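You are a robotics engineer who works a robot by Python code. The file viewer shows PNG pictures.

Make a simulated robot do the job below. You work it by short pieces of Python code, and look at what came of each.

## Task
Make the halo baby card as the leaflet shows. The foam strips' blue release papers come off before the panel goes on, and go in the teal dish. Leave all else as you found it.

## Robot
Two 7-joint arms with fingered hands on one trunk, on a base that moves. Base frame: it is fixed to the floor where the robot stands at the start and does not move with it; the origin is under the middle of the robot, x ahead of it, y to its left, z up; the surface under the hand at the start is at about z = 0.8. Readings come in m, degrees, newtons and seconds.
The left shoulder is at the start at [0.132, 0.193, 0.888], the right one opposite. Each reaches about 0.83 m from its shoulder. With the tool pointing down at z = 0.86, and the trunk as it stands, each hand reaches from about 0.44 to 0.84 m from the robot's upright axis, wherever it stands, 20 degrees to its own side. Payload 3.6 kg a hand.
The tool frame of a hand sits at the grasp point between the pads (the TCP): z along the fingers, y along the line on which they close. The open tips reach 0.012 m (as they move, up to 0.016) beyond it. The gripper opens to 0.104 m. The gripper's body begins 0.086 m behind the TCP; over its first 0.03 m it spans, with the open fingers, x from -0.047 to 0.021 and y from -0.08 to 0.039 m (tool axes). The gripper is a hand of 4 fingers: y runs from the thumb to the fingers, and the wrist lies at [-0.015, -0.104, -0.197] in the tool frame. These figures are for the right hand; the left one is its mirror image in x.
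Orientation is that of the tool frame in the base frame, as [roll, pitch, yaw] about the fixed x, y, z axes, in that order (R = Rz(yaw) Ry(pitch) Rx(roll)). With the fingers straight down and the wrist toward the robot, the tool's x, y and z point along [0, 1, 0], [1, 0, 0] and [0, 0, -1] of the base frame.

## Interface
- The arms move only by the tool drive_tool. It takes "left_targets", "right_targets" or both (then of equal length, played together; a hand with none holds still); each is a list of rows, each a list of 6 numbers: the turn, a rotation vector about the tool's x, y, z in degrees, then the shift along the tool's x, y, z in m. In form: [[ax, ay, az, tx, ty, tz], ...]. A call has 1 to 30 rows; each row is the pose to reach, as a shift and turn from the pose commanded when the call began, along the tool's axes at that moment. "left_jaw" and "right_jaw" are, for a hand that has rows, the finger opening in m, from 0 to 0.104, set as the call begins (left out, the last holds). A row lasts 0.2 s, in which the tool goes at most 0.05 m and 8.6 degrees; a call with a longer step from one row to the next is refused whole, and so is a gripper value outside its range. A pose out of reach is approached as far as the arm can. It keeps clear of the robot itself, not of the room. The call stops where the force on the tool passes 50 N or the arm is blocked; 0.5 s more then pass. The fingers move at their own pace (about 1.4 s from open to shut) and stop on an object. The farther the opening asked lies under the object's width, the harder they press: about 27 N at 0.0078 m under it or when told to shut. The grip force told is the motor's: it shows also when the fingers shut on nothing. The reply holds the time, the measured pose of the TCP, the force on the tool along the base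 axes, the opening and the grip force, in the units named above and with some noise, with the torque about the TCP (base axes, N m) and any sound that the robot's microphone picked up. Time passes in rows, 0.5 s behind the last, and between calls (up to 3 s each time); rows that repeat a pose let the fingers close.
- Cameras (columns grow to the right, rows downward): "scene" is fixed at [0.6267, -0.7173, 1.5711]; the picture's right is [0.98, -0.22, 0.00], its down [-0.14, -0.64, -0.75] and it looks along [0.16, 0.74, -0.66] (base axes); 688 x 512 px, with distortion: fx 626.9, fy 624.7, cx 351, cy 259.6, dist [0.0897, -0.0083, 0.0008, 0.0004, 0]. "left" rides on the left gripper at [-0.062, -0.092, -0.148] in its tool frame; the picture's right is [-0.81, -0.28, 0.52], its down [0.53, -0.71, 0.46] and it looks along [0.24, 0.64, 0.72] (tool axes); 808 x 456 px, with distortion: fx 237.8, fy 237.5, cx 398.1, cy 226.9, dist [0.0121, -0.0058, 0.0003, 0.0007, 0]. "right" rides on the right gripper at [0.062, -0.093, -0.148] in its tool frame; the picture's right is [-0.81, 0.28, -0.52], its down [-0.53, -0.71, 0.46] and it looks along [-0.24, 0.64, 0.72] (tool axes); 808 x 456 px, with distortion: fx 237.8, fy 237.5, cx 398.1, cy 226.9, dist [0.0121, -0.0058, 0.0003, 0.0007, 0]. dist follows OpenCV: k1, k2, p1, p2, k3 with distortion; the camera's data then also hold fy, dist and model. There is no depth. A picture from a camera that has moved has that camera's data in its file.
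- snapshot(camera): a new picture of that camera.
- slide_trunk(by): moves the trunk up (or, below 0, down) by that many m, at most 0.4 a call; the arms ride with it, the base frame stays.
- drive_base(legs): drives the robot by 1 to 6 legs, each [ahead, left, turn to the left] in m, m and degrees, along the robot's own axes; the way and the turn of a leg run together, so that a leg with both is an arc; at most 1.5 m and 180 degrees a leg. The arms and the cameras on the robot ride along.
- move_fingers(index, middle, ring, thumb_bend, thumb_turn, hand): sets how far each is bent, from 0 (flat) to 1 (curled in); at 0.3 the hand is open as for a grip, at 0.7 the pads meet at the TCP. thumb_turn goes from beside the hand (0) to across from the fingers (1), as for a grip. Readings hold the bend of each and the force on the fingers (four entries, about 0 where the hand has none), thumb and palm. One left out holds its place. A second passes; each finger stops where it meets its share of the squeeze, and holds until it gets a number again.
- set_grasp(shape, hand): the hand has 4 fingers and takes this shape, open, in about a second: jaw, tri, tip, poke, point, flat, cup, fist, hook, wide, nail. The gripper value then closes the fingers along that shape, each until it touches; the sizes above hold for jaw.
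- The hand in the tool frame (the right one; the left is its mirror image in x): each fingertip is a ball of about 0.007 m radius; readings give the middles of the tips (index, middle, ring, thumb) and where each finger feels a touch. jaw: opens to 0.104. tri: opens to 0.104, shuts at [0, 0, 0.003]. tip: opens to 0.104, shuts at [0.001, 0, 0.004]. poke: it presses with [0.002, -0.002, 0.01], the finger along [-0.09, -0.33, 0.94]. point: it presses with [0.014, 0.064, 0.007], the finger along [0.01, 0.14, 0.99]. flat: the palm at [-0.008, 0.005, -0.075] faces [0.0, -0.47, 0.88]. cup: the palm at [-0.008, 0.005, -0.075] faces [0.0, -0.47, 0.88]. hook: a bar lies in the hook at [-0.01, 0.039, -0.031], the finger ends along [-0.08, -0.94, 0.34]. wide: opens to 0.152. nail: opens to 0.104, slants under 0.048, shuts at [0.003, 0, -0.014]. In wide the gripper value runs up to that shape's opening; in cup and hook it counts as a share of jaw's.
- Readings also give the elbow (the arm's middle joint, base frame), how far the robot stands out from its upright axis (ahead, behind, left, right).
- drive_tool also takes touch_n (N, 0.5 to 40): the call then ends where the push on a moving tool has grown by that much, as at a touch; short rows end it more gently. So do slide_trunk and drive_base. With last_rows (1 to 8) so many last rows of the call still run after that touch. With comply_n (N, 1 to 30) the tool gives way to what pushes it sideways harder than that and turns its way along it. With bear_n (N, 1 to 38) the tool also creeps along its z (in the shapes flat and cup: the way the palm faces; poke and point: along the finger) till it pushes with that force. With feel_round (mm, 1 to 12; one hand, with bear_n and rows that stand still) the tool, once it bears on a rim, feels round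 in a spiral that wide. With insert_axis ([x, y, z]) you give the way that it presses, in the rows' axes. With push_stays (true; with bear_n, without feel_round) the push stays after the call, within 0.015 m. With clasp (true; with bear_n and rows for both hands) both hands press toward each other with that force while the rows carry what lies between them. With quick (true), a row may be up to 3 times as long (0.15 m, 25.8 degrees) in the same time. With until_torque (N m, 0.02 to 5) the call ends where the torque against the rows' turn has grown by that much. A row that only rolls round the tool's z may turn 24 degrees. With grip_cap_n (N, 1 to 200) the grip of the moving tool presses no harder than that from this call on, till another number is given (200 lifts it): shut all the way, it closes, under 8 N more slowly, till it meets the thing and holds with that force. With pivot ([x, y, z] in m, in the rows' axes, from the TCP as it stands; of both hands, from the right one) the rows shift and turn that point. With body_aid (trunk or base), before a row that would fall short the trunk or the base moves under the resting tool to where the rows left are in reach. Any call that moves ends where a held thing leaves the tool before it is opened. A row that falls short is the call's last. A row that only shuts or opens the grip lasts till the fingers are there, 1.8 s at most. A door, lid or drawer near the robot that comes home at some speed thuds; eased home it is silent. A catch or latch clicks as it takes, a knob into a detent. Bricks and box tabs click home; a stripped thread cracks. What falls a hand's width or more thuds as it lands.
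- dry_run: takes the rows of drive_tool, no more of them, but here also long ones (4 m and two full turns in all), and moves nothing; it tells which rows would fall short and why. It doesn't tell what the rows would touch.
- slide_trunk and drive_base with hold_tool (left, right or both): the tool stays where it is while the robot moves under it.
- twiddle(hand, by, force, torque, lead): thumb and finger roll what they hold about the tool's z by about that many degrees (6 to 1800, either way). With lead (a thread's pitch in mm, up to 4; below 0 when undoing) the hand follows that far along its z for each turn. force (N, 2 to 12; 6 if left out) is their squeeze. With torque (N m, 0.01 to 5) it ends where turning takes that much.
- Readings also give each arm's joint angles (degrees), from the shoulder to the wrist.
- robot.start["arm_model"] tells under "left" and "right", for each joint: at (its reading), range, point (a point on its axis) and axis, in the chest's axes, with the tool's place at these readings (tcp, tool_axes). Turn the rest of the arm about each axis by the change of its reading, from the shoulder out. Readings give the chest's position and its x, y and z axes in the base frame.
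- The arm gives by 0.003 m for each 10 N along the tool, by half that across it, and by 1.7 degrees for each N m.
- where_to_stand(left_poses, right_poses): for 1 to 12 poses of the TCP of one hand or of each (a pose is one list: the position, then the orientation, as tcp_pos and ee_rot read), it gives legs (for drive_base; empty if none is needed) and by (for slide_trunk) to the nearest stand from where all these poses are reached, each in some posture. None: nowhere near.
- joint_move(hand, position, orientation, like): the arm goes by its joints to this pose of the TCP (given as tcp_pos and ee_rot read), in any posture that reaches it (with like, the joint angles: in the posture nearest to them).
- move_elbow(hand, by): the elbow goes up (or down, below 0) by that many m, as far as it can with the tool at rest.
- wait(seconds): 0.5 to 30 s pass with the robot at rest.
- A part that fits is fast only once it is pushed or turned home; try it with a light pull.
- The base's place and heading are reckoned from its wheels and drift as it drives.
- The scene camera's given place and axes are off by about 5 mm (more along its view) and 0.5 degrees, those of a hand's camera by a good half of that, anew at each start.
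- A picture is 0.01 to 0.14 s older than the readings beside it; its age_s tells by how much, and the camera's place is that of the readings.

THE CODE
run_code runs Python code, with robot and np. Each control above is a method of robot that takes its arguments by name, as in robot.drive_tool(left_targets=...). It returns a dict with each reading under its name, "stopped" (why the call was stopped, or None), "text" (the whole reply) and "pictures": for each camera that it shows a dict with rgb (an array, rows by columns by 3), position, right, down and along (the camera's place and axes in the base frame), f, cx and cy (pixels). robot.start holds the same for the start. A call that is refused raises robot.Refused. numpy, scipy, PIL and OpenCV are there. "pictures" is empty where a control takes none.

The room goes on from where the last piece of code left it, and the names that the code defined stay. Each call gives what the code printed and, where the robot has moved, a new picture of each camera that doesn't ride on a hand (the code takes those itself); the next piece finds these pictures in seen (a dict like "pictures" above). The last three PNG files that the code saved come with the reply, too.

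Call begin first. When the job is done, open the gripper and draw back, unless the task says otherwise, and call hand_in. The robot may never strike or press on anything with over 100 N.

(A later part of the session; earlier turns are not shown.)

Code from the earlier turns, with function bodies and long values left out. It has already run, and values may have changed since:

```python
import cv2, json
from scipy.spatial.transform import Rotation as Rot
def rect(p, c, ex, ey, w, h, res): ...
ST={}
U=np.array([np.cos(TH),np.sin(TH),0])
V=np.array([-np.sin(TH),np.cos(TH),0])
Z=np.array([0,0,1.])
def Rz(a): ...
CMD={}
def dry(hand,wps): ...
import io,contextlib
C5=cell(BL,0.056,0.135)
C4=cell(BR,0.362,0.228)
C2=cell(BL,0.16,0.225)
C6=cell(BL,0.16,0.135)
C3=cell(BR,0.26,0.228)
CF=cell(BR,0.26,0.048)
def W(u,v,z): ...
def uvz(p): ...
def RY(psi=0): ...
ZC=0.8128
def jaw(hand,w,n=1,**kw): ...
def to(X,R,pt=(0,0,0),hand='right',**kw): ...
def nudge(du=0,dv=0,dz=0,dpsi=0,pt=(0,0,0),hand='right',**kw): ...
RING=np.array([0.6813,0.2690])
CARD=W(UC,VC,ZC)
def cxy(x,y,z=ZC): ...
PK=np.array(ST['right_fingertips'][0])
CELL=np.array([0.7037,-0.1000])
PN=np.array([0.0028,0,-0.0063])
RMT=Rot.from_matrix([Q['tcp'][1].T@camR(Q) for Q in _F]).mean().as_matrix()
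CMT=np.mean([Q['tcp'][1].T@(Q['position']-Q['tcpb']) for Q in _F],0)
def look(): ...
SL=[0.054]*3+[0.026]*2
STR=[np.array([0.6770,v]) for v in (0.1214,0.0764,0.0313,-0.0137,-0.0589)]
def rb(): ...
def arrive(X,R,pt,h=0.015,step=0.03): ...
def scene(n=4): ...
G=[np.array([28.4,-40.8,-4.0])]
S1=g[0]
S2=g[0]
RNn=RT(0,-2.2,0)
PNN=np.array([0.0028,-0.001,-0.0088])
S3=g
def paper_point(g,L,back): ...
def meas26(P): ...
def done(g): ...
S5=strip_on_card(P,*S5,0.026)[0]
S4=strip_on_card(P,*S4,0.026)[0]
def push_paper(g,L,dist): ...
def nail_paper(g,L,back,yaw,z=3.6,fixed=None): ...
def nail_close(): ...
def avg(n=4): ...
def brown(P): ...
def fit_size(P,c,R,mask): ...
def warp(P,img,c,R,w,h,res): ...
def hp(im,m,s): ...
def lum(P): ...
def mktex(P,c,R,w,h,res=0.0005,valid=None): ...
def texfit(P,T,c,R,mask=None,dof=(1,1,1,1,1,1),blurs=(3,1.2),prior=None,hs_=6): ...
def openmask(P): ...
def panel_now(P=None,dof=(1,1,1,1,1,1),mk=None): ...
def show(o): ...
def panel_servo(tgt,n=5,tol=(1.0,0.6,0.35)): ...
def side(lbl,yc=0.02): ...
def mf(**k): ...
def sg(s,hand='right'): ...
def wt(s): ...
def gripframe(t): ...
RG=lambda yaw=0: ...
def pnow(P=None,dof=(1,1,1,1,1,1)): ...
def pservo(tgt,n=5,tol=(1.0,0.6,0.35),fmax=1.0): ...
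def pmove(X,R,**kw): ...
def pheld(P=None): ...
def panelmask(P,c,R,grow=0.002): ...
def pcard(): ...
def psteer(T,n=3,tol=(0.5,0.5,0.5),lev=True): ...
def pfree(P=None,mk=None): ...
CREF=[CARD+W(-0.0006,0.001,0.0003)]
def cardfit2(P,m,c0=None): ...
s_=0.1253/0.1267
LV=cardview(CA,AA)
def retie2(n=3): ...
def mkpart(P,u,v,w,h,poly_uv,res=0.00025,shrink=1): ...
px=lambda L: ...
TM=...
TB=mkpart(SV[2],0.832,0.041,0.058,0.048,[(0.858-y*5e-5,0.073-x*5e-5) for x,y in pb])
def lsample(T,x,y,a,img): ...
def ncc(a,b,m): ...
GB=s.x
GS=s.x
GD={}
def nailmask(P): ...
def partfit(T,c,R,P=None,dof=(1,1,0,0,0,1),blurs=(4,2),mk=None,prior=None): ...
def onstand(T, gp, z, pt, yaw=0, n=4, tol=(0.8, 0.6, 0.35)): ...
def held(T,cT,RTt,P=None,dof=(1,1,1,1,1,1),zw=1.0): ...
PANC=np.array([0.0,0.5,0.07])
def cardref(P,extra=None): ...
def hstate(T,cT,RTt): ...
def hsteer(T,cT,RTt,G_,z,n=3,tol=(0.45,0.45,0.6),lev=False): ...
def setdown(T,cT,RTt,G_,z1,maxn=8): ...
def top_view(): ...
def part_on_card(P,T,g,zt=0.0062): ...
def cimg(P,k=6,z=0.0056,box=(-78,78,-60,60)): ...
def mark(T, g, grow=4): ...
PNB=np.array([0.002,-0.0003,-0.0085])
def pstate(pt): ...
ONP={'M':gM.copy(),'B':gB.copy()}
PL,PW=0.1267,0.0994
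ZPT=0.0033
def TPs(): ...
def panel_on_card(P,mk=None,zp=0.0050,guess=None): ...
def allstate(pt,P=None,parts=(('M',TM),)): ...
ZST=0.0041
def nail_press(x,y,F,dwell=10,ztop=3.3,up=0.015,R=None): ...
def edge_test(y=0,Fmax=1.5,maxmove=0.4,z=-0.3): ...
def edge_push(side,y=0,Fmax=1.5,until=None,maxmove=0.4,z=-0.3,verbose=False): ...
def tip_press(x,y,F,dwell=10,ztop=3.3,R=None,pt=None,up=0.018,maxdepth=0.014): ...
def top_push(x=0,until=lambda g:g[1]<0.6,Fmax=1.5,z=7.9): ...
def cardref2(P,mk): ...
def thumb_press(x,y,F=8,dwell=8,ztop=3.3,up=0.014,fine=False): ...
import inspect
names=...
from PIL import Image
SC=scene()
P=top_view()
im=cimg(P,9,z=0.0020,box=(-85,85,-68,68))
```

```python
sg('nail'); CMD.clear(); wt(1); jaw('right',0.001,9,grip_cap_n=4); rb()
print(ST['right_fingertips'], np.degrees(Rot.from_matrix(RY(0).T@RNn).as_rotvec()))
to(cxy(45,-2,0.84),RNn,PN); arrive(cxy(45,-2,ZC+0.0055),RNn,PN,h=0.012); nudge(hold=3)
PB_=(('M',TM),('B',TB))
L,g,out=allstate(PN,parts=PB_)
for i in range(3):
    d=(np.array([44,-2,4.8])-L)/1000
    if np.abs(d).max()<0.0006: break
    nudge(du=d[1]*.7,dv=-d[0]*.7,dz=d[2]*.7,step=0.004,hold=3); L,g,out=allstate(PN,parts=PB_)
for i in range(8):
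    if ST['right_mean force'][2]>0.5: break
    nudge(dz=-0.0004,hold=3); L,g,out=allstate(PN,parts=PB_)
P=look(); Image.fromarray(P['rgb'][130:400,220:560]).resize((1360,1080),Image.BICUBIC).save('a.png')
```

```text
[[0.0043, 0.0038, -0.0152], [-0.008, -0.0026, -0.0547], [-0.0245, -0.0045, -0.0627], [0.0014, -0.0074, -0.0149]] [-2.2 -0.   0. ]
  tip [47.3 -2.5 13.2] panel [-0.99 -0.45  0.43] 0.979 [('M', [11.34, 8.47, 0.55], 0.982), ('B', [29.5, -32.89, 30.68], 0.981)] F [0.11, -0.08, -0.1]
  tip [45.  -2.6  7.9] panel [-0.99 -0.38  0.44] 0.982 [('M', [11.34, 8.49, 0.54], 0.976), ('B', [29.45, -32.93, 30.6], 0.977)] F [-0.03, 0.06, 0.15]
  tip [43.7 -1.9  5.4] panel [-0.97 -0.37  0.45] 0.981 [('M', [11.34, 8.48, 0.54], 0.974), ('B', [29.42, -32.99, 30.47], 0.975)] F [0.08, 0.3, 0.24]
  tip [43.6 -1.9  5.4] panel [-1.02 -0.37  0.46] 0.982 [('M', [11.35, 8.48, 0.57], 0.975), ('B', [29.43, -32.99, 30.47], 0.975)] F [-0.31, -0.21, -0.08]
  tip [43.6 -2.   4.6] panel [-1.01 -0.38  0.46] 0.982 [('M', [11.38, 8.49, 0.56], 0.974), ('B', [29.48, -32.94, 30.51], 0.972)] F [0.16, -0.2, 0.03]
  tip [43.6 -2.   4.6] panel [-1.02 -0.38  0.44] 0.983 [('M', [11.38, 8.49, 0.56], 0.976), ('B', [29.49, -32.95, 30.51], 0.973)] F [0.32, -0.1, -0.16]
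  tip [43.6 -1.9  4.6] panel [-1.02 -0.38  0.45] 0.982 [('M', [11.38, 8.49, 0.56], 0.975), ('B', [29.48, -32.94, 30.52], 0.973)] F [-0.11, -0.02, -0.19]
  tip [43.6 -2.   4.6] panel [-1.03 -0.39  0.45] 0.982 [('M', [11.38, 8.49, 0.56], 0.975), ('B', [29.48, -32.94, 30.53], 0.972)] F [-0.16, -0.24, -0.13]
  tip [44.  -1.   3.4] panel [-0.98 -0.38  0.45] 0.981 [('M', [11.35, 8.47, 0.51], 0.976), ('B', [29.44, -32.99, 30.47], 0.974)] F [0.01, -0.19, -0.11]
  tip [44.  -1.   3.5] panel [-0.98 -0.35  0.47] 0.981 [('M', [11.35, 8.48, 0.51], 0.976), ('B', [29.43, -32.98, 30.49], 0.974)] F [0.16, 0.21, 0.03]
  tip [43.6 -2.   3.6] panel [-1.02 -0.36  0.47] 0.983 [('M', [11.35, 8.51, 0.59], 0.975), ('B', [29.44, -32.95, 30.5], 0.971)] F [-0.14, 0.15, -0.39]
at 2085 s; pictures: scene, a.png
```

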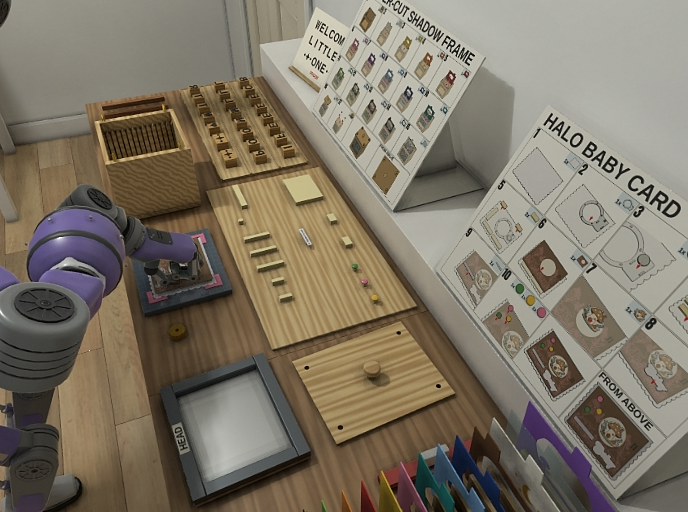

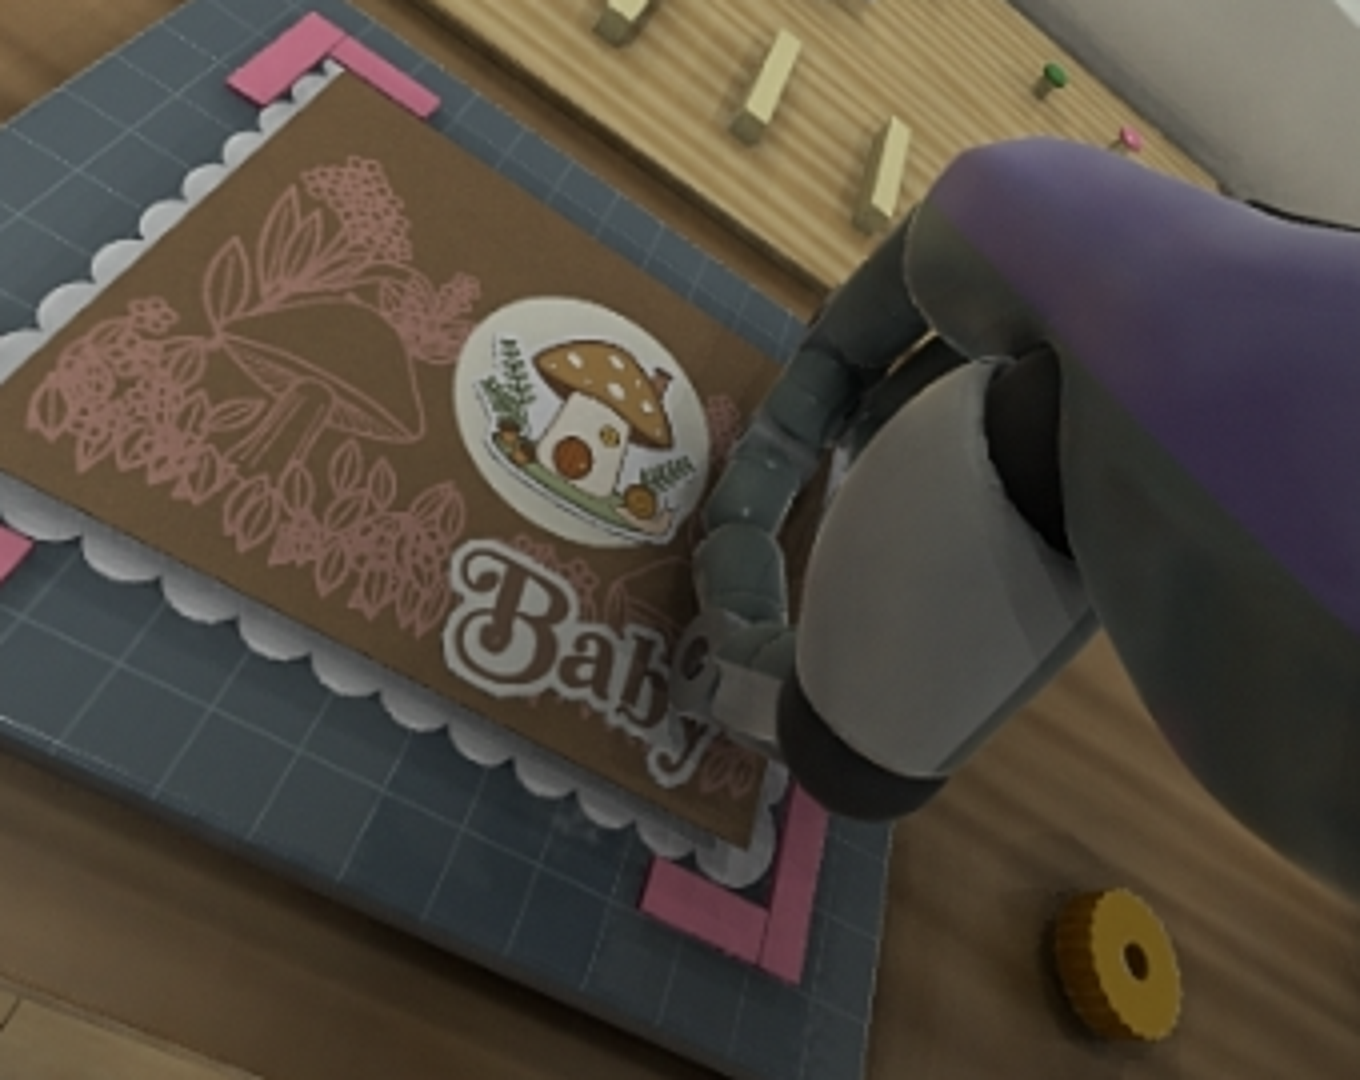

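```python
for i in range(8):
    nudge(dz=-0.0004,hold=5); L,g,out=allstate(PN,parts=PB_)
    if ST['right_mean force'][2]>0.5: break
g0,m0=g.copy(),np.array(out[0][1])
print('--- slide')
for i in range(24):
    nudge(dv=0.0005,hold=3); L,g,out=allstate(PN,parts=PB_)
    if abs(g[0]-g0[0])>0.4 or np.abs(np.array(out[0][1])-m0)[:2].max()>0.4 or np.linalg.norm(ST['right_mean force'])>3: break
```

```text
tip [43.6 -1.9  3. ] panel [-0.99 -0.27  0.49] 0.982 [('M', [11.38, 8.49, 0.52], 0.974), ('B', [29.44, -32.95, 30.48], 0.97)] F [-0.2, -0.23, 0.42]
  tip [43.6 -1.9  3. ] panel [-1.   -0.25  0.51] 0.982 [('M', [11.37, 8.49, 0.52], 0.974), ('B', [29.44, -32.95, 30.48], 0.971)] F [-0.25, -0.16, 0.54]
--- slide
  tip [43.6 -1.9  2.7] panel [-0.96 -0.36  0.45] 0.983 [('M', [11.39, 8.48, 0.5], 0.974), ('B', [29.53, -32.97, 30.46], 0.971)] F [-0.01, -0.3, 1.9]
  tip [42.7 -2.1  2.6] panel [-1.06 -0.39  0.44] 0.983 [('M', [11.34, 8.49, 0.57], 0.978), ('B', [29.49, -32.96, 30.52], 0.973)] F [0.69, -0.82, 2.66]
  tip [42.7 -2.1  2.6] panel [-1.12 -0.41  0.43] 0.983 [('M', [11.35, 8.49, 0.57], 0.978), ('B', [29.49, -32.97, 30.51], 0.973)] F [0.23, -0.45, 2.27]
  tip [41.8 -2.4  2.6] panel [-1.11 -0.4   0.44] 0.983 [('M', [11.34, 8.48, 0.49], 0.978), ('B', [29.46, -32.94, 30.64], 0.975)] F [0.68, -1.18, 2.6]
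  tip [41.8 -2.4  2.6] panel [-1.14 -0.41  0.44] 0.983 [('M', [11.33, 8.49, 0.5], 0.978), ('B', [29.46, -32.93, 30.66], 0.975)] F [0.54, -0.93, 2.98]
at 2092 s; pictures: scene
```

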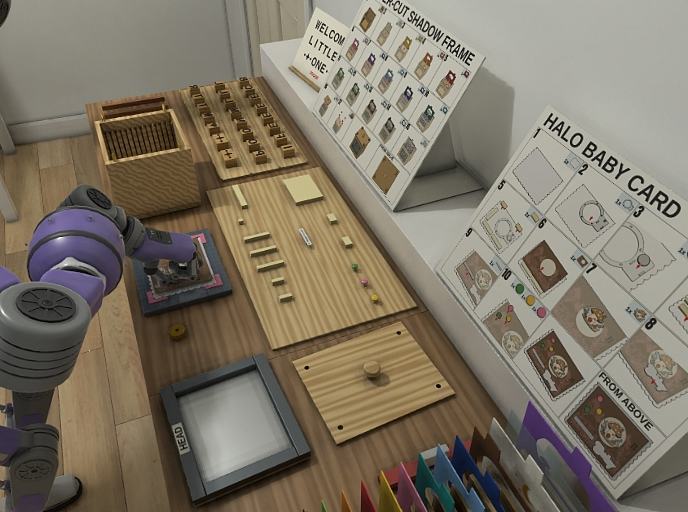

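```python
nudge(dz=0.0004,hold=4); L,g,out=allstate(PN,parts=PB_)
for i in range(20):
    fz=ST['right_mean force'][2]
    nudge(dv=0.0005,dz=0.0002 if fz>2.2 else (-0.0002 if fz<0.4 else 0),hold=3); L,g,out=allstate(PN,parts=PB_)
    if abs(g[0]-g0[0])>0.5 or np.abs(np.array(out[0][1])-m0)[:2].max()>0.4 or np.linalg.norm(ST['right_mean force'])>5: break
```

```text
tip [40.9 -2.2  2.9] panel [-1.17 -0.35  0.42] 0.982 [('M', [11.35, 8.49, 0.56], 0.978), ('B', [29.46, -32.91, 30.63], 0.971)] F [-0.02, -0.48, 1.12]
  tip [40.9 -2.2  2.9] panel [-1.17 -0.34  0.42] 0.982 [('M', [11.35, 8.49, 0.55], 0.979), ('B', [29.46, -32.92, 30.62], 0.971)] F [-0.25, -0.08, 1.09]
  tip [40.9 -2.2  2.9] panel [-1.18 -0.34  0.4 ] 0.983 [('M', [11.35, 8.49, 0.55], 0.979), ('B', [29.46, -32.93, 30.6], 0.971)] F [-0.02, -0.19, 0.61]
  tip [40.9 -2.2  2.9] panel [-1.19 -0.32  0.44] 0.982 [('M', [11.34, 8.49, 0.55], 0.978), ('B', [29.46, -32.92, 30.61], 0.972)] F [-0.31, -0.28, 0.71]
  tip [39.9 -1.9  3. ] panel [-1.2  -0.38  0.47] 0.983 [('M', [11.35, 8.47, 0.52], 0.981), ('B', [29.48, -32.97, 30.51], 0.972)] F [-0.12, -0.03, 0.56]
  tip [40.  -1.9  3. ] panel [-1.19 -0.37  0.46] 0.983 [('M', [11.36, 8.46, 0.52], 0.981), ('B', [29.48, -32.97, 30.52], 0.972)] F [0.18, -0.29, 0.53]
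  tip [39.2 -1.5  2.8] panel [-1.24 -0.29  0.48] 0.983 [('M', [11.39, 8.46, 0.46], 0.982), ('B', [29.46, -32.98, 30.48], 0.973)] F [0.25, -0.74, 2.4]
  tip [39.2 -1.6  2.8] panel [-1.26 -0.3   0.47] 0.984 [('M', [11.39, 8.46, 0.47], 0.982), ('B', [29.47, -32.99, 30.47], 0.972)] F [-0.16, -0.5, 2.69]
  tip [38.9 -1.9  3. ] panel [-2.16 -0.59  0.45] 0.984 [('M', [11.39, 8.46, 0.41], 0.98), ('B', [29.48, -32.98, 30.5], 0.973)] F [-0.26, -0.4, 1.11]
at 2100 s; pictures: scene
```

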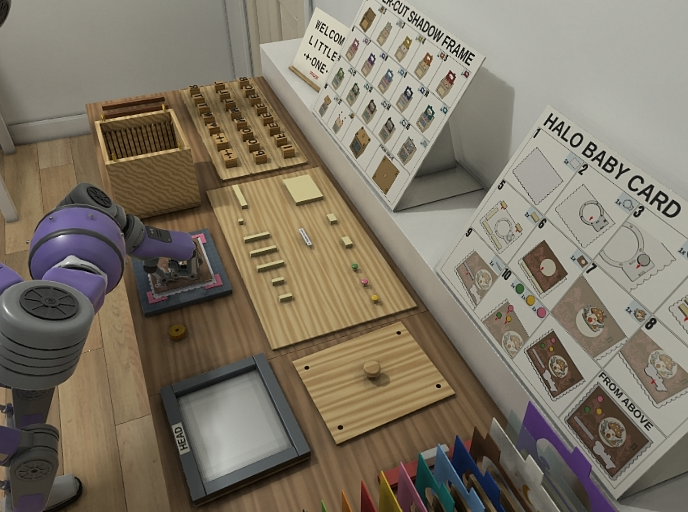

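```python
nudge(dv=-0.001,dz=0.001,hold=2); nudge(dz=0.015,step=0.006)
def slide_test(x0,y,dirx,idx,parts,nmax=30,lim=0.4,z=3.05,verbose=True):
    to(cxy(x0,y,0.835),RNn,PN); arrive(cxy(x0,y,ZC+0.005),RNn,PN,h=0.010); nudge(hold=3)
    def st():
        b=io.StringIO()
        with contextlib.redirect_stdout(b): o=allstate(PN,parts=parts)
        if verbose: print(b.getvalue().strip().split('\n')[-1])
        return o
    L,g,out=st()
    for i in range(4):
        d=(np.array([x0,y,4.3])-L)/1000
        if np.abs(d).max()<0.0007: break
        nudge(du=d[1]*.7,dv=-d[0]*.7,dz=d[2]*.7,step=0.004,hold=3); L,g,out=st()
    for i in range(10):
        if ST['right_mean force'][2]>0.5 or L[2]<z: break
        nudge(dz=-0.0004,hold=4); L,g,out=st()
    g0,m0=g.copy(),np.array(out[idx][1]); print('--- slide')
    for i in range(nmax):
        fz=ST['right_mean force'][2]
        nudge(dv=-dirx*0.0005,dz=0.0002 if fz>2.0 else (-0.0002 if (fz<0.4 and L[2]>z) else 0),hold=3); L,g,out=st()
        if abs(g[0]-g0[0])>lim+0.1 or np.abs(np.array(out[idx][1])-m0)[:2].max()>lim or np.linalg.norm(ST['right_mean force'])>5: break
    print('panel moved',(g-g0).round(2),'part moved',(np.array(out[idx][1])-m0).round(2))
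    nudge(dv=dirx*0.001,dz=0.001,hold=2); nudge(dz=0.015,step=0.006)
ONP['B']=np.array([29.47,-32.97,30.5])
slide_test(-9.5,-30,1,1,PB_)
```

```text
tip [ -7.5 -27.8  10.2] panel [-2.3  -0.77  0.32] 0.956 [('M', [15.87, 10.45, 4.03], 0.956), ('B', [29.47, -32.97, 30.5], 1.0)] F [0.13, -0.15, -0.1]
tip [ -9.2 -30.    6.5] panel [-2.28 -0.78  0.32] 0.956 [('M', [11.28, 8.33, 0.62], 1.0), ('B', [29.47, -32.97, 30.5], 1.0)] F [-0.27, 0.13, -0.01]
tip [ -8.8 -30.    4.9] panel [-2.29 -0.75  0.34] 0.96 [('M', [11.28, 8.33, 0.62], 1.0), ('B', [29.47, -32.97, 30.5], 1.0)] F [0.15, 0.09, 0.05]
tip [ -8.9 -30.    5. ] panel [-2.28 -0.74  0.35] 0.959 [('M', [11.28, 8.33, 0.62], 1.0), ('B', [29.47, -32.97, 30.5], 1.0)] F [-0.24, 0.07, 0.06]
tip [ -8.9 -30.    4.9] panel [-2.29 -0.74  0.34] 0.96 [('M', [11.28, 8.33, 0.62], 1.0), ('B', [29.47, -32.97, 30.5], 1.0)] F [-0.31, 0.27, 0.2]
tip [ -8.9 -29.9   3.8] panel [-2.26 -0.81  0.31] 0.958 [('M', [11.28, 8.33, 0.62], 1.0), ('B', [29.47, -32.97, 30.5], 1.0)] F [0.07, 0.24, -0.04]
tip [ -8.8 -29.9   3.8] panel [-2.26 -0.84  0.3 ] 0.959 [('M', [11.28, 8.33, 0.62], 1.0), ('B', [29.47, -32.97, 30.5], 1.0)] F [-0.29, 0.11, -0.32]
tip [-10.  -30.2   3.2] panel [-2.22 -0.67  0.36] 0.956 [('M', [11.28, 8.33, 0.62], 1.0), ('B', [29.47, -32.97, 30.5], 1.0)] F [0.15, 0.33, 0.62]
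--- slide
tip [ -9.1 -30.6   3.3] panel [-2.33 -0.66  0.35] 0.958 [('M', [11.28, 8.33, 0.62], 1.0), ('B', [29.47, -32.97, 30.5], 1.0)] F [0.1, 0.02, 0.24]
tip [ -9.1 -30.6   3.3] panel [-2.32 -0.68  0.34] 0.958 [('M', [11.28, 8.33, 0.62], 1.0), ('B', [29.47, -32.97, 30.5], 1.0)] F [-0.1, -0.2, 0.17]
tip [ -8.2 -30.    2.8] panel [-2.21 -0.68  0.35] 0.962 [('M', [11.28, 8.33, 0.62], 1.0), ('B', [29.47, -32.97, 30.5], 1.0)] F [-0.31, 0.65, 1.51]
tip [ -8.2 -30.    2.8] panel [-2.18 -0.69  0.34] 0.963 [('M', [11.28, 8.33, 0.62], 1.0), ('B', [29.47, -32.97, 30.5], 1.0)] F [0.0, 0.15, 1.81]
tip [ -7.4 -30.5   3.1] panel [-2.18 -0.65  0.28] 0.967 [('M', [11.28, 8.33, 0.62], 1.0), ('B', [29.47, -32.97, 30.5], 1.0)] F [0.06, 0.18, 0.74]
tip [ -6.1 -30.    3.2] panel [-2.18 -0.64  0.37] 0.966 [('M', [11.33, 14.62, 16.87], 0.998), ('B', [29.47, -32.97, 30.5], 1.0)] F [-0.4, 0.23, 0.53]
tip [ -6.1 -30.    3.1] panel [-2.17 -0.62  0.36] 0.968 [('M', [11.46, 6.06, -10.67], 0.997), ('B', [29.47, -32.97, 30.5], 1.0)] F [0.2, -0.04, 0.5]
tip [ -4.7 -29.5   3.3] panel [-2.18 -0.65  0.41] 0.968 [('M', [6.71, -0.62, -23.87], 0.095), ('B', [29.47, -32.97, 30.5], 1.0)] F [-0.05, 0.11, 0.41]
tip [ -4.8 -29.5   3.2] panel [-2.18 -0.68  0.39] 0.966 [('M', [11.86, 9.8, 4.62], 0.663), ('B', [29.47, -32.97, 30.5], 1.0)] F [0.21, 0.3, 0.3]
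tip [ -4.8 -29.5   3.2] panel [-2.21 -0.73  0.37] 0.966 [('M', [11.18, 6.29, -4.79], 0.71), ('B', [29.47, -32.97, 30.5], 1.0)] F [0.12, -0.22, -0.26]
tip [ -4.1 -29.6   2.8] panel [-2.18 -0.57  0.44] 0.967 [('M', [11.01, 6.47, -4.72], 0.888), ('B', [29.47, -32.97, 30.5], 1.0)] F [0.32, 0.51, 1.84]
tip [ -3.8 -29.2   2.9] panel [-2.18 -0.6   0.43] 0.965 [('M', [11.31, 7.88, -1.24], 0.883), ('B', [29.47, -32.97, 30.5], 1.0)] F [-0.25, 0.09, 2.28]
tip [ -3.8 -29.5   3.2] panel [-1.39 -0.79  0.48] 0.967 [('M', [11.4, 7.88, -1.8], 0.909), ('B', [29.47, -32.97, 30.5], 1.0)] F [0.27, 0.22, 0.06]
panel moved [ 0.83 -0.12  0.12] part moved [0. 0. 0.]
at 2126 s; pictures: scene
```

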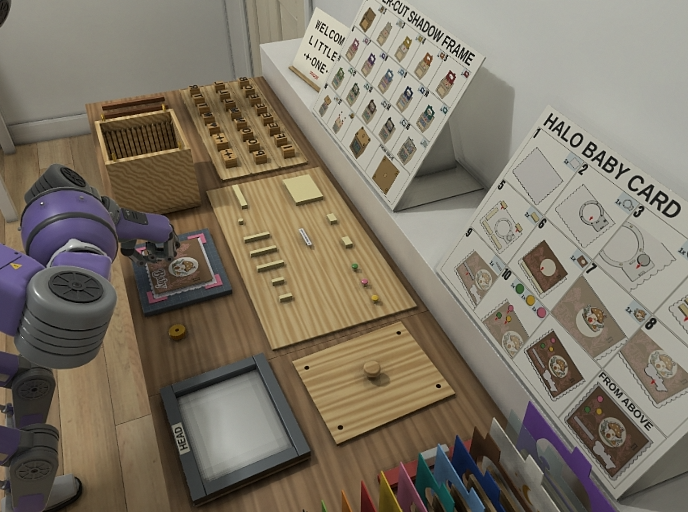

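```python
P=top_view(); allstate(PN,P,PB_)
im=cimg(P,9,z=0.0037,box=(-85,85,-68,68)); Image.fromarray(im).save('a.png')
```

```text
tip [100.5  44.5  64.9] panel [-1.15 -0.66  0.4 ] 0.986 [('M', [11.34, 8.51, 0.54], 0.988), ('B', [29.5, -32.92, 30.6], 0.989)] F [0.25, -0.35, 0.16]
at 2128 s; pictures: scene, a.png
```

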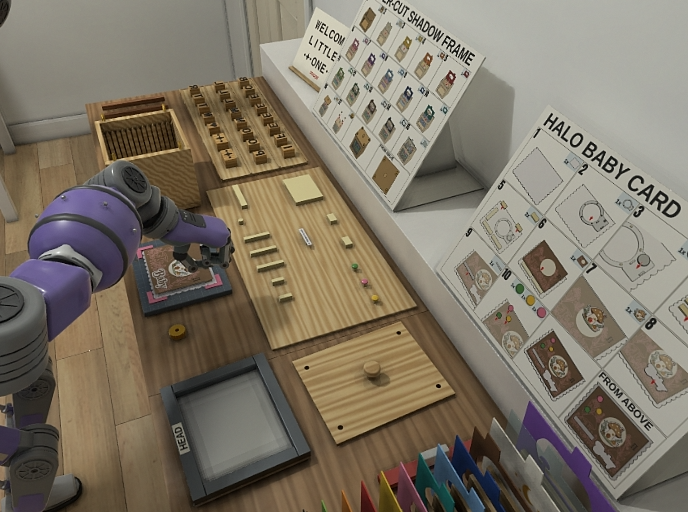

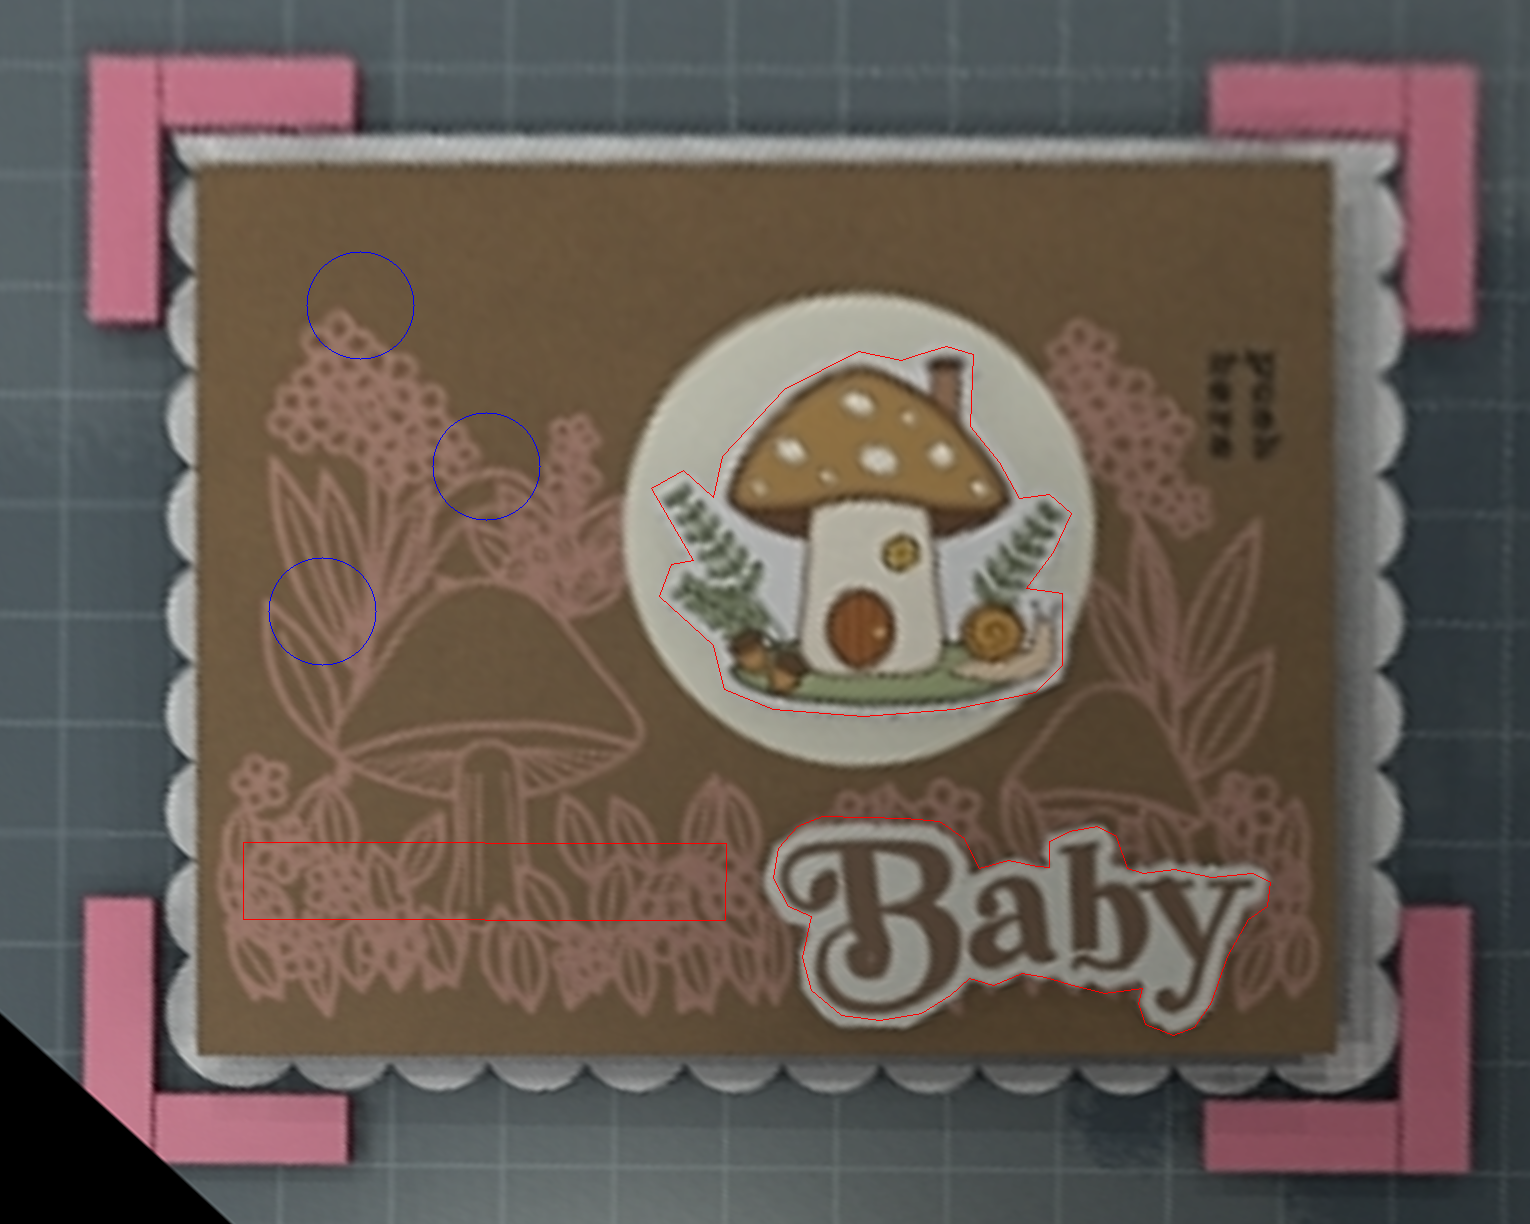

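```python
vs=[(n,type(v).__name__, (np.shape(v) if isinstance(v,np.ndarray) else '')) for n,v in globals().items() if not callable(v) and not n.startswith('_') and not inspect.ismodule(v) and n.upper()==n]
print(' '.join('%s:%s%s'%(a,b[:3],c) for a,b,c in vs))
import os; print(sorted(os.listdir('.')))
```

```text
S0:dic L0:dic R0:nda(3, 3) ST:dic L1:dic R1:nda(3, 3) TH:flo U:nda(3,) V:nda(3,) Z:nda(3,) RD:nda(3, 3) CMD:dic MNT:dic LUP:nda(3,) LN:nda(3,) LR:nda(3,) LO:nda(3,) HP:nda(7, 3) T:dic R:nda(3, 3) AM:dic R2:dic LV:nda(1024, 1280, 3) P:dic BR:lis BL:lis C5:nda(1000, 1100, 3) CA:nda(1000, 1100, 3) C4:nda(1000, 1100, 3) C2:nda(1000, 1100, 3) C6:nda(1000, 1100, 3) C3:nda(1000, 1100, 3) CF:nda(1000, 1100, 3) SV:lis HM:nda(456, 808) TI:lis TM:dic X0:lis X:nda(3,) K:nda(3, 3) NV:int CP:nda(15, 3) CR:nda(15, 3, 3) MC:nda(6,) FV:lis PC:dic ZC:flo UC:flo VC:flo OUT:nda(2454, 2) A5:nda(3, 2) AA:nda(3, 2) A4:nda(3, 2) B1:dic B2:dic RR:nda(3, 3) PT:nda(3,) RING:nda(2,) P1:dic P2:dic LED:nda(5, 2) RM:nda(275, 3) RC:nda(3, 3) PH:dic R2_:nda(3, 3) Q:dic LPARK:tup RE:nda(257, 4) MR:nda(456, 808) CE:nda(307, 4) CARD:nda(3,) MH:nda(456, 808) R_:nda(3, 3) LED3:nda(5, 3) L:nda(3,) RR3:nda(3, 3) PK:nda(3,) RP:nda(3, 3) H1:dic H2:dic K1:dic K2:dic CELL:nda(2,) RN:nda(3, 3) PN:nda(3,) PCELL:nda(3,) RMT:nda(3, 3) CMT:nda(3,) PTN:nda(3,) H3:dic H4:dic H5:dic PC2:nda(3,) RN2:nda(3, 3) RS0:nda(3, 3) STR:lis SL:lis ZS:flo PS:nda(3,) RS:nda(3, 3) MS:nda(456, 808) MS2:nda(456, 808) RST:nda(3, 3) SC:dic PTH:nda(3,) RH:nda(3, 3) G:lis PIX:nda(3,) RI:nda(3, 3) S1:nda(3,) S2:nda(3,) D1:dic COR:lis RAW:dic RB:nda(3, 3) E:nda(67, 6) P0:dic PN2:nda(3,) R0_:nda(3, 3) PAP:tup PNN:nda(3,) MNL:nda(456, 808) Q0:dic DISH:nda(2,) PP:nda(6,) R90:nda(3, 3) RN9:nda(3, 3) S3:nda(3,) S4:nda(3,) S5:nda(3,) PL:flo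 PW:flo EP:nda(76, 4) ZP:flo PC0:nda(3,) TP:dic PTP:nda(3,) PAN:lis PG:nda(3,) MG:nda(3, 3) MK3:nda(456, 808) F:lis PG_:lis PI_:nda(3,) CREF:lis RH2:nda(3, 3) ZK:flo REFP:dic REFC:nda(3,) X_:nda(3,) TS:dic TB:dic LV0:nda(1024, 1280, 3) GB:nda(3,) GM:nda(3,) GS:nda(3,) GD:dic PNW:nda(3,) RW:nda(3, 3) CUR:lis PANC:nda(3,) ZPT:flo PNB:nda(3,) ONP:dic ZST:flo PTH2:nda(3,) RH3:nda(3, 3) PB_:tup
['.link', '.mark', '.new', '.shown', 'a.png', 'b.png', 'l.png', 'now.json', 'pics', 'printed.txt', 'r.png', 's.png', 't.png', 't0.png', 't1.png', 't2.png']
at 2128 s; pictures: none, as the robot has not moved
```

```python
print('STR',STR,'SL',SL,'G',G,'S1..',S1,S2,S3,S4,S5,'RING',RING,'CELL',CELL,'PL,PW',PL,PW,s_)
ims=[cv2.resize(a,(530,482),interpolation=cv2.INTER_AREA) for a in (C2,C3,C4,C5,C6,CF)]
Image.fromarray(np.vstack([np.hstack(ims[:3]),np.hstack(ims[3:])])).save('a.png')
Image.fromarray(LV).save('b.png')
```

```text
STR [array([0.677 , 0.1214]), array([0.677 , 0.0764]), array([0.677 , 0.0313]), array([ 0.677 , -0.0137]), array([ 0.677 , -0.0589])] SL [0.054, 0.054, 0.054, 0.026, 0.026] G [array([-48.0197,  40.6265,  -2.1583])] S1.. [ 30.91 -40.34  -1.27] [-55.    -0.34 -90.49] [-30.81 -40.07   0.29] [48.67 40.22  1.37] [-45.15  40.9   -0.07] RING [0.6813 0.269 ] CELL [ 0.7037 -0.1   ] PL,PW 0.1267 0.0994 0.9889502762430938
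at 2128 s; pictures: a.png, b.png
```

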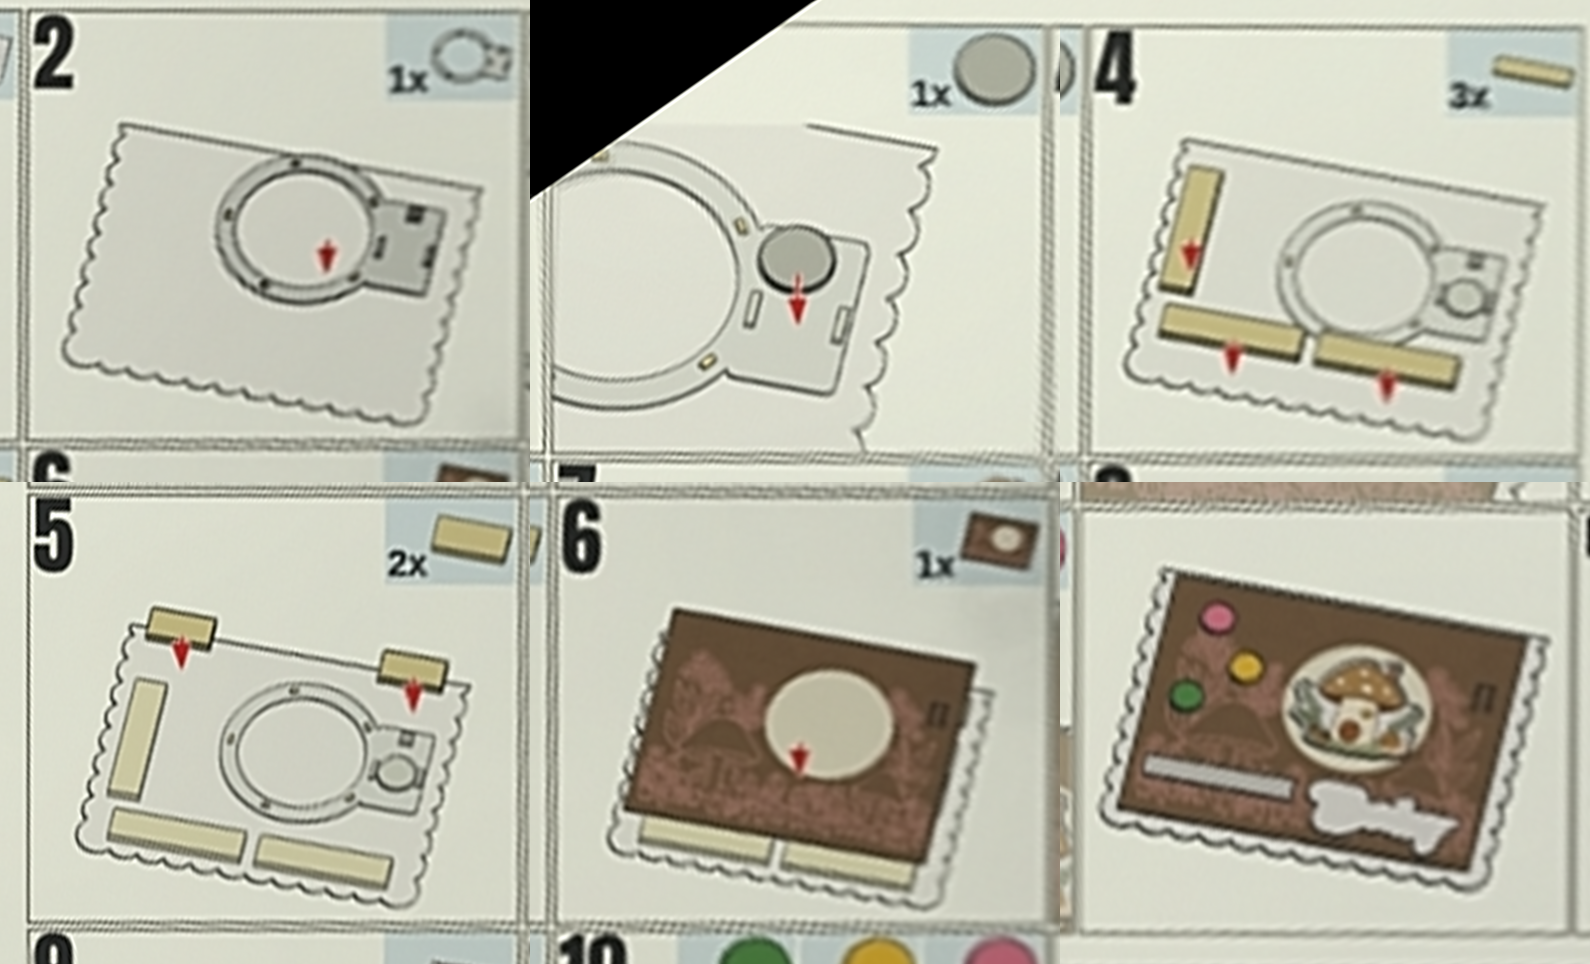

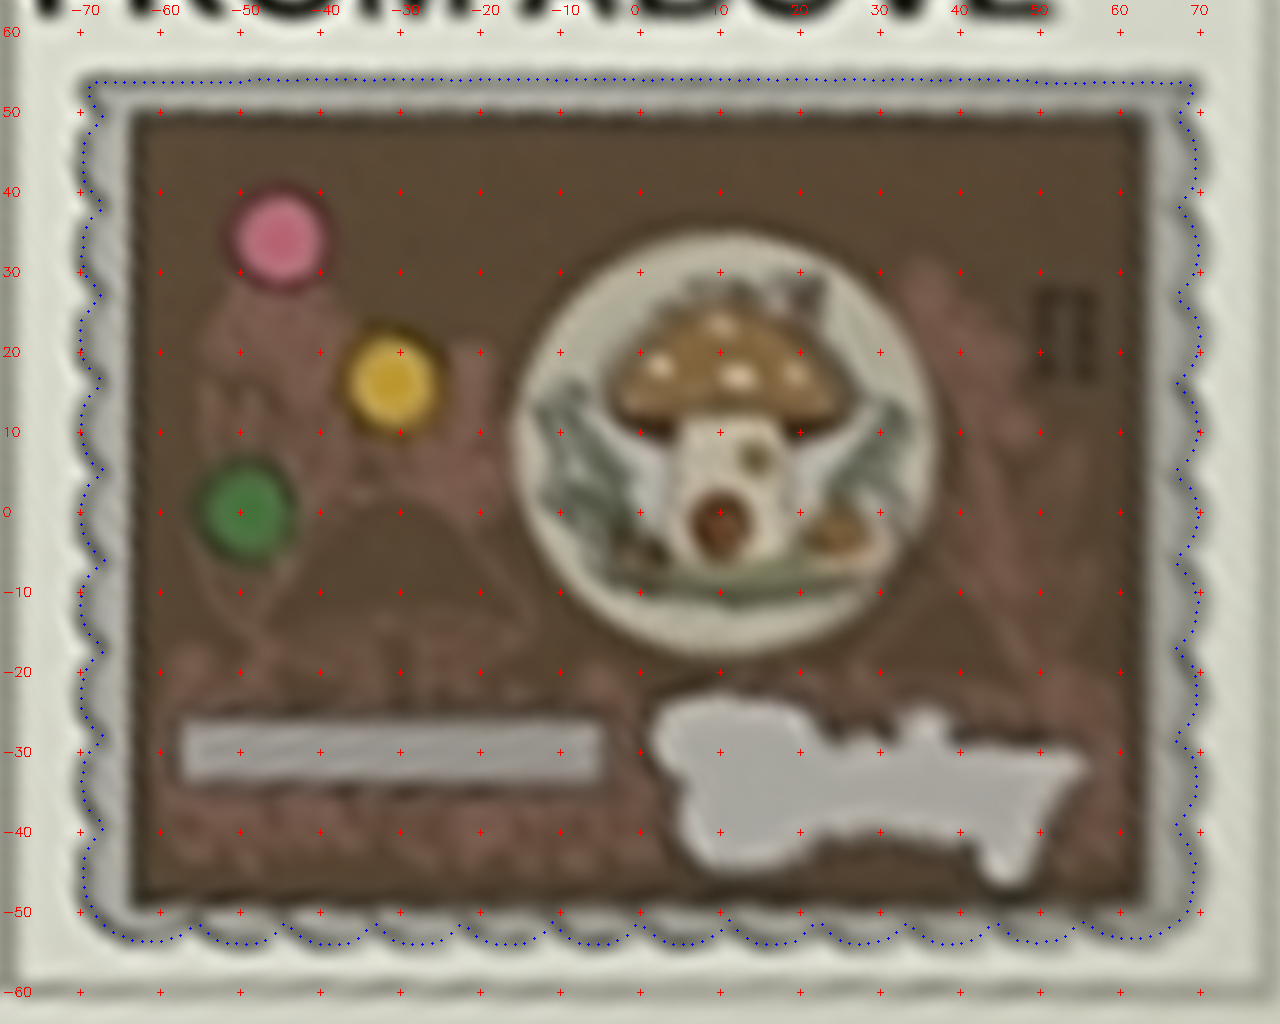

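```python
P=look(); im=rect(P,W(0.48,0.08,0.80),-V,-U,0.40,0.30,0.0004).copy()
for u in np.arange(0.36,0.62,0.02): cv2.putText(im,'%.2f'%u,(0,int((0.63-u)/0.0004)),0,0.45,(255,0,0),1); cv2.line(im,(40,int((0.63-u)/0.0004)),(1000,int((0.63-u)/0.0004)),(255,0,0),1)
Image.fromarray(im).save('a.png')
print({k:v for k,v in ST.items() if 'left' in k or 'trunk' in k or 'robot' in k or 'elbow' in k or 'chest' in k or 'joint' in k})
```

```text
{'left_tcp_pos': array([0.4439, 0.7023, 1.1776]), 'left_ee_rot': array([-179.8 ,    0.  ,  100.16]), 'left_force': [-0.1, 0.6, -0.7], 'left_torque': [-0.01, 0.01, -0.01], 'left_grip_width': 0.0045, 'left_grip_force': 0.0, 'left_shape': 'nail', 'left_bend': [0.75, 0.93, 0.95, 0.5, 1.0], 'left_finger forces': [0.1, 0.0, 0.1, 0.0, 0.0, 0.0], 'left_fingertips': [[-0.0039, 0.009, -0.0129], [0.0089, -0.0038, -0.0472], [0.0251, -0.0075, -0.0551], [-0.0031, -0.0099, -0.0151]], 'left_joint angles': [103.8, 62.3, -14.4, 91.3, 66.5, -114.5, 8.5], 'left_elbow': [0.1889, 0.6862, 1.1271], 'right_joint angles': [101.9, 61.7, -84.7, 127.9, -138.5, 72.9, -107.6], 'right_elbow': [0.3642, -0.2168, 1.0927], 'trunk travel left (down, up)': [-0.375, 0.161], 'robot x, y, heading': [np.float64(0.04312868377207245), np.float64(0.18693149751121063), np.float64(10.360036614599869)], 'chest position': [0.1032, 0.1967, 1.1528], 'chest axes': [[0.8525, 0.1518, -0.5002], [-0.1753, 0.9845, 0.0001], [0.4925, 0.0877, 0.8659]], "right joints allow a turn about the tool's z of": [300.0, -40.0], 'left_mean force': [-0.12, -0.23, -0.01], "left joints allow a turn about the tool's z of": [70.0, -60.0]}
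at 2128 s; pictures: a.png
```

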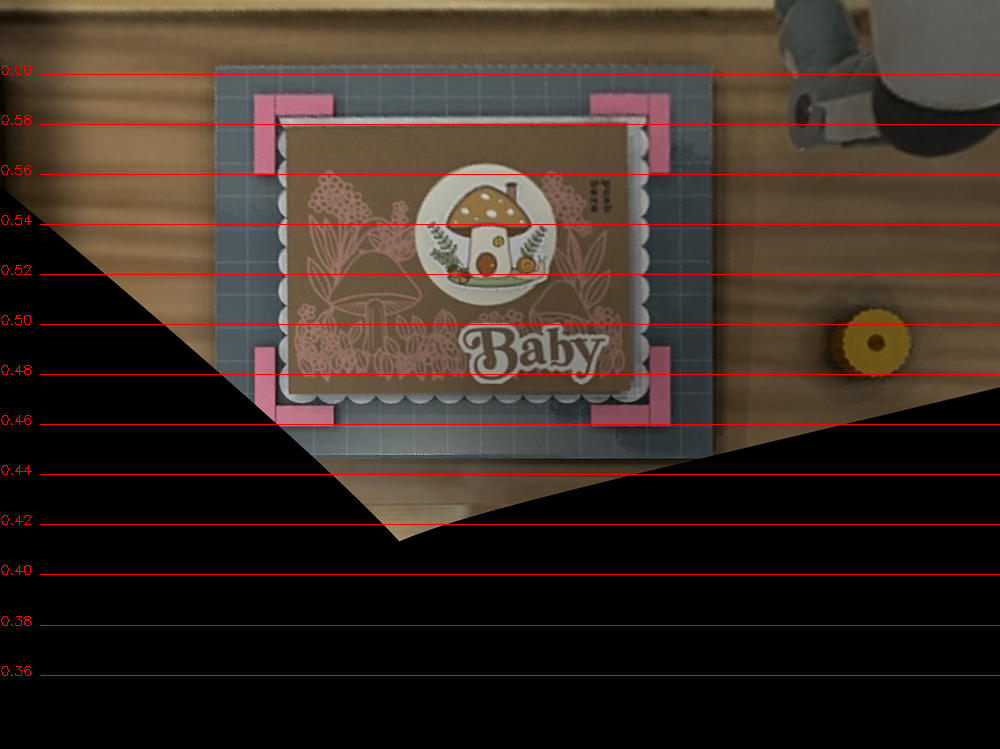

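```python
rb()
def lowpose(C,pitch,roll,yaw):
    # pitch: fingers raised from straight down; roll about tool z; yaw about vertical
    R=RY(yaw)@Rot.from_rotvec(np.radians([-pitch,0,0])).as_matrix()@Rz(roll)
    return np.array(C)-R@CMT,R
def pixof(C,R,X):
    d=(R@RMT).T@(X-C); return (np.array([398,227])+238*d[:2]/d[2]).round() if d[2]>0 else None
C=W(0.395,0.09,0.835); X=cxy(0,-48,ZC+0.001)
for pitch,roll,yaw in ((60,0,0),(70,0,0),(70,0,-15),(70,0,15),(70,30,0),(70,-30,0),(80,30,20),(80,-30,20)):
    p,R=lowpose(C,pitch,roll,yaw); wr=p+R@np.array([-0.015,-0.104,-0.197])
    print((pitch,roll,yaw),'z axis',uvz(R[:,2]).round(2),'tcp',uvz(p).round(3),'wrist',uvz(wr).round(3),'px',pixof(C,R,cxy(-58,-48,ZC)),pixof(C,R,X),pixof(C,R,cxy(58,-48,ZC)))
    print('    ',dry('right',[(p+Z*0.08,R),(p,R)])[:420].replace('\n',' '))
```

```text
(60, 0, 0) z axis [ 0.87 -0.   -0.5 ] tcp [0.571 0.026 0.843] wrist [0.348 0.011 0.851] px [ 37. 181.] [271. 293.] [423. 373.]
     right hand would fall short: row 1, 2 (row 1: joint 5 at its end (1 is at the shoulder); short by 0.044 m and 43.0 degrees; another posture of the arm reaches the last pose; with body_aid the robot looks for a place from which the rows are in reach) right fingertips at the last pose, as now bent (base frame): [[0.545, 0.128, 0.851], [0.509, 0.109, 0.867], [0.504, 0.091, 0.869], [0.539, 0.126, 0.842]]
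(70, 0, 0) z axis [ 0.94 -0.   -0.34] tcp [0.567 0.026 0.873] wrist [0.346 0.011 0.843] px [-44. 228.] [237. 343.] [410. 421.]
     right hand would fall short: row 1, 2 (row 1: joint 5 at its end (1 is at the shoulder); short by 0.065 m and 53.0 degrees; another posture of the arm reaches the last pose; with body_aid the robot looks for a place from which the rows are in reach) right fingertips at the last pose, as now bent (base frame): [[0.54, 0.127, 0.88], [0.502, 0.108, 0.888], [0.497, 0.09, 0.889], [0.535, 0.125, 0.87]]
(70, 0, -15) z axis [ 0.91 -0.24 -0.34] tcp [ 0.544 -0.016  0.873] wrist [0.327 0.027 0.843] px [-451.  114.] [148. 310.] [343. 381.]
     right hand would fall short: row 1, 2 (row 1: joint 5 at its end (1 is at the shoulder); short by 0.064 m and 54.0 degrees; another posture of the arm reaches the last pose; with body_aid the robot looks for a place from which the rows are in reach) right fingertips at the last pose, as now bent (base frame): [[0.526, 0.085, 0.88], [0.484, 0.076, 0.888], [0.475, 0.06, 0.889], [0.521, 0.084, 0.87]]
(70, 0, 15) z axis [ 0.91  0.24 -0.34] tcp [0.577 0.073 0.873] wrist [0.368 0.001 0.843] px [119. 281.] [307. 376.] [490. 478.]
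     right hand would fall short: row 1, 2 (row 1: joint 5 at its end (1 is at the shoulder); short by 0.086 m and 52.0 degrees; another posture of the arm reaches the last pose; with body_aid the robot looks for a place from which the rows are in reach) right fingertips at the last pose, as now bent (base frame): [[0.542, 0.171, 0.879], [0.51, 0.143, 0.888], [0.51, 0.124, 0.889], [0.538, 0.168, 0.869]]
(70, 30, 0) z axis [ 0.94 -0.   -0.34] tcp [ 0.552 -0.012  0.831] wrist [0.333 0.027 0.807] px [-365.  430.] [218. 347.] [405. 325.]
     right hand would fall short: row 1, 2 (row 1: joint 5 at its end (1 is at the shoulder); short by 0.032 m and 58.0 degrees; another posture of the arm reaches the last pose; with body_aid the robot looks for a place from which the rows are in reach) right fingertips at the last pose, as now bent (base frame): [[0.532, 0.084, 0.84], [0.492, 0.07, 0.843], [0.483, 0.054, 0.836], [0.527, 0.088, 0.831]]
(70, -30, 0) z axis [ 0.94 -0.   -0.34] tcp [0.573 0.082 0.891] wrist [0.36  0.017 0.881] px [152. 177.] [252. 348.] [366. 562.]
     right hand would fall short: row 1, 2 (row 1: joint 5 at its end (1 is at the shoulder); short by 0.098 m and 55.0 degrees; another posture of the arm reaches the last pose; with body_aid the robot looks for a place from which the rows are in reach) right fingertips at the last pose, as now bent (base frame): [[0.536, 0.184, 0.895], [0.5, 0.164, 0.91], [0.498, 0.148, 0.919], [0.533, 0.177, 0.887]]
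(80, 30, 20) z axis [ 0.93  0.34 -0.17] tcp [0.575 0.047 0.859] wrist [0.364 0.011 0.797] px [ 55. 436.] [331. 389.] [512. 366.]
     right hand would fall short: row 1, 2 (row 1: joint 5 at its end (1 is at the shoulder); short by 0.067 m and 61.0 degrees; another posture of the arm reaches the last pose; with body_aid the robot looks for a place from which the rows are in reach) right fingertips at the last pose, as now bent (base frame): [[0.545, 0.142, 0.864], [0.512, 0.114, 0.861], [0.511, 0.097, 0.852], [0.541, 0.144, 0.855]]
(80, -30, 20) z axis [ 0.93  0.34 -0.17] tcp [0.553 0.139 0.921] wrist [0.38  0.007 0.874] px [157. 300.] [241. 515.] [ 455. 1140.]
     right hand would fall short: row 1, 2 (row 1: joint 5 at its end (1 is at the shoulder); short by 0.149 m and 70.0 degrees; another posture of the arm reaches the last pose; with body_aid the robot looks for a place from which the rows are in reach) right fingertips at the last pose, as now bent (base frame): [[0.506, 0.232, 0.923], [0.477, 0.2, 0.931], [0.48, 0.183, 0.939], [0.507, 0.225, 0.914]]
at 2128 s; pictures: scene
```

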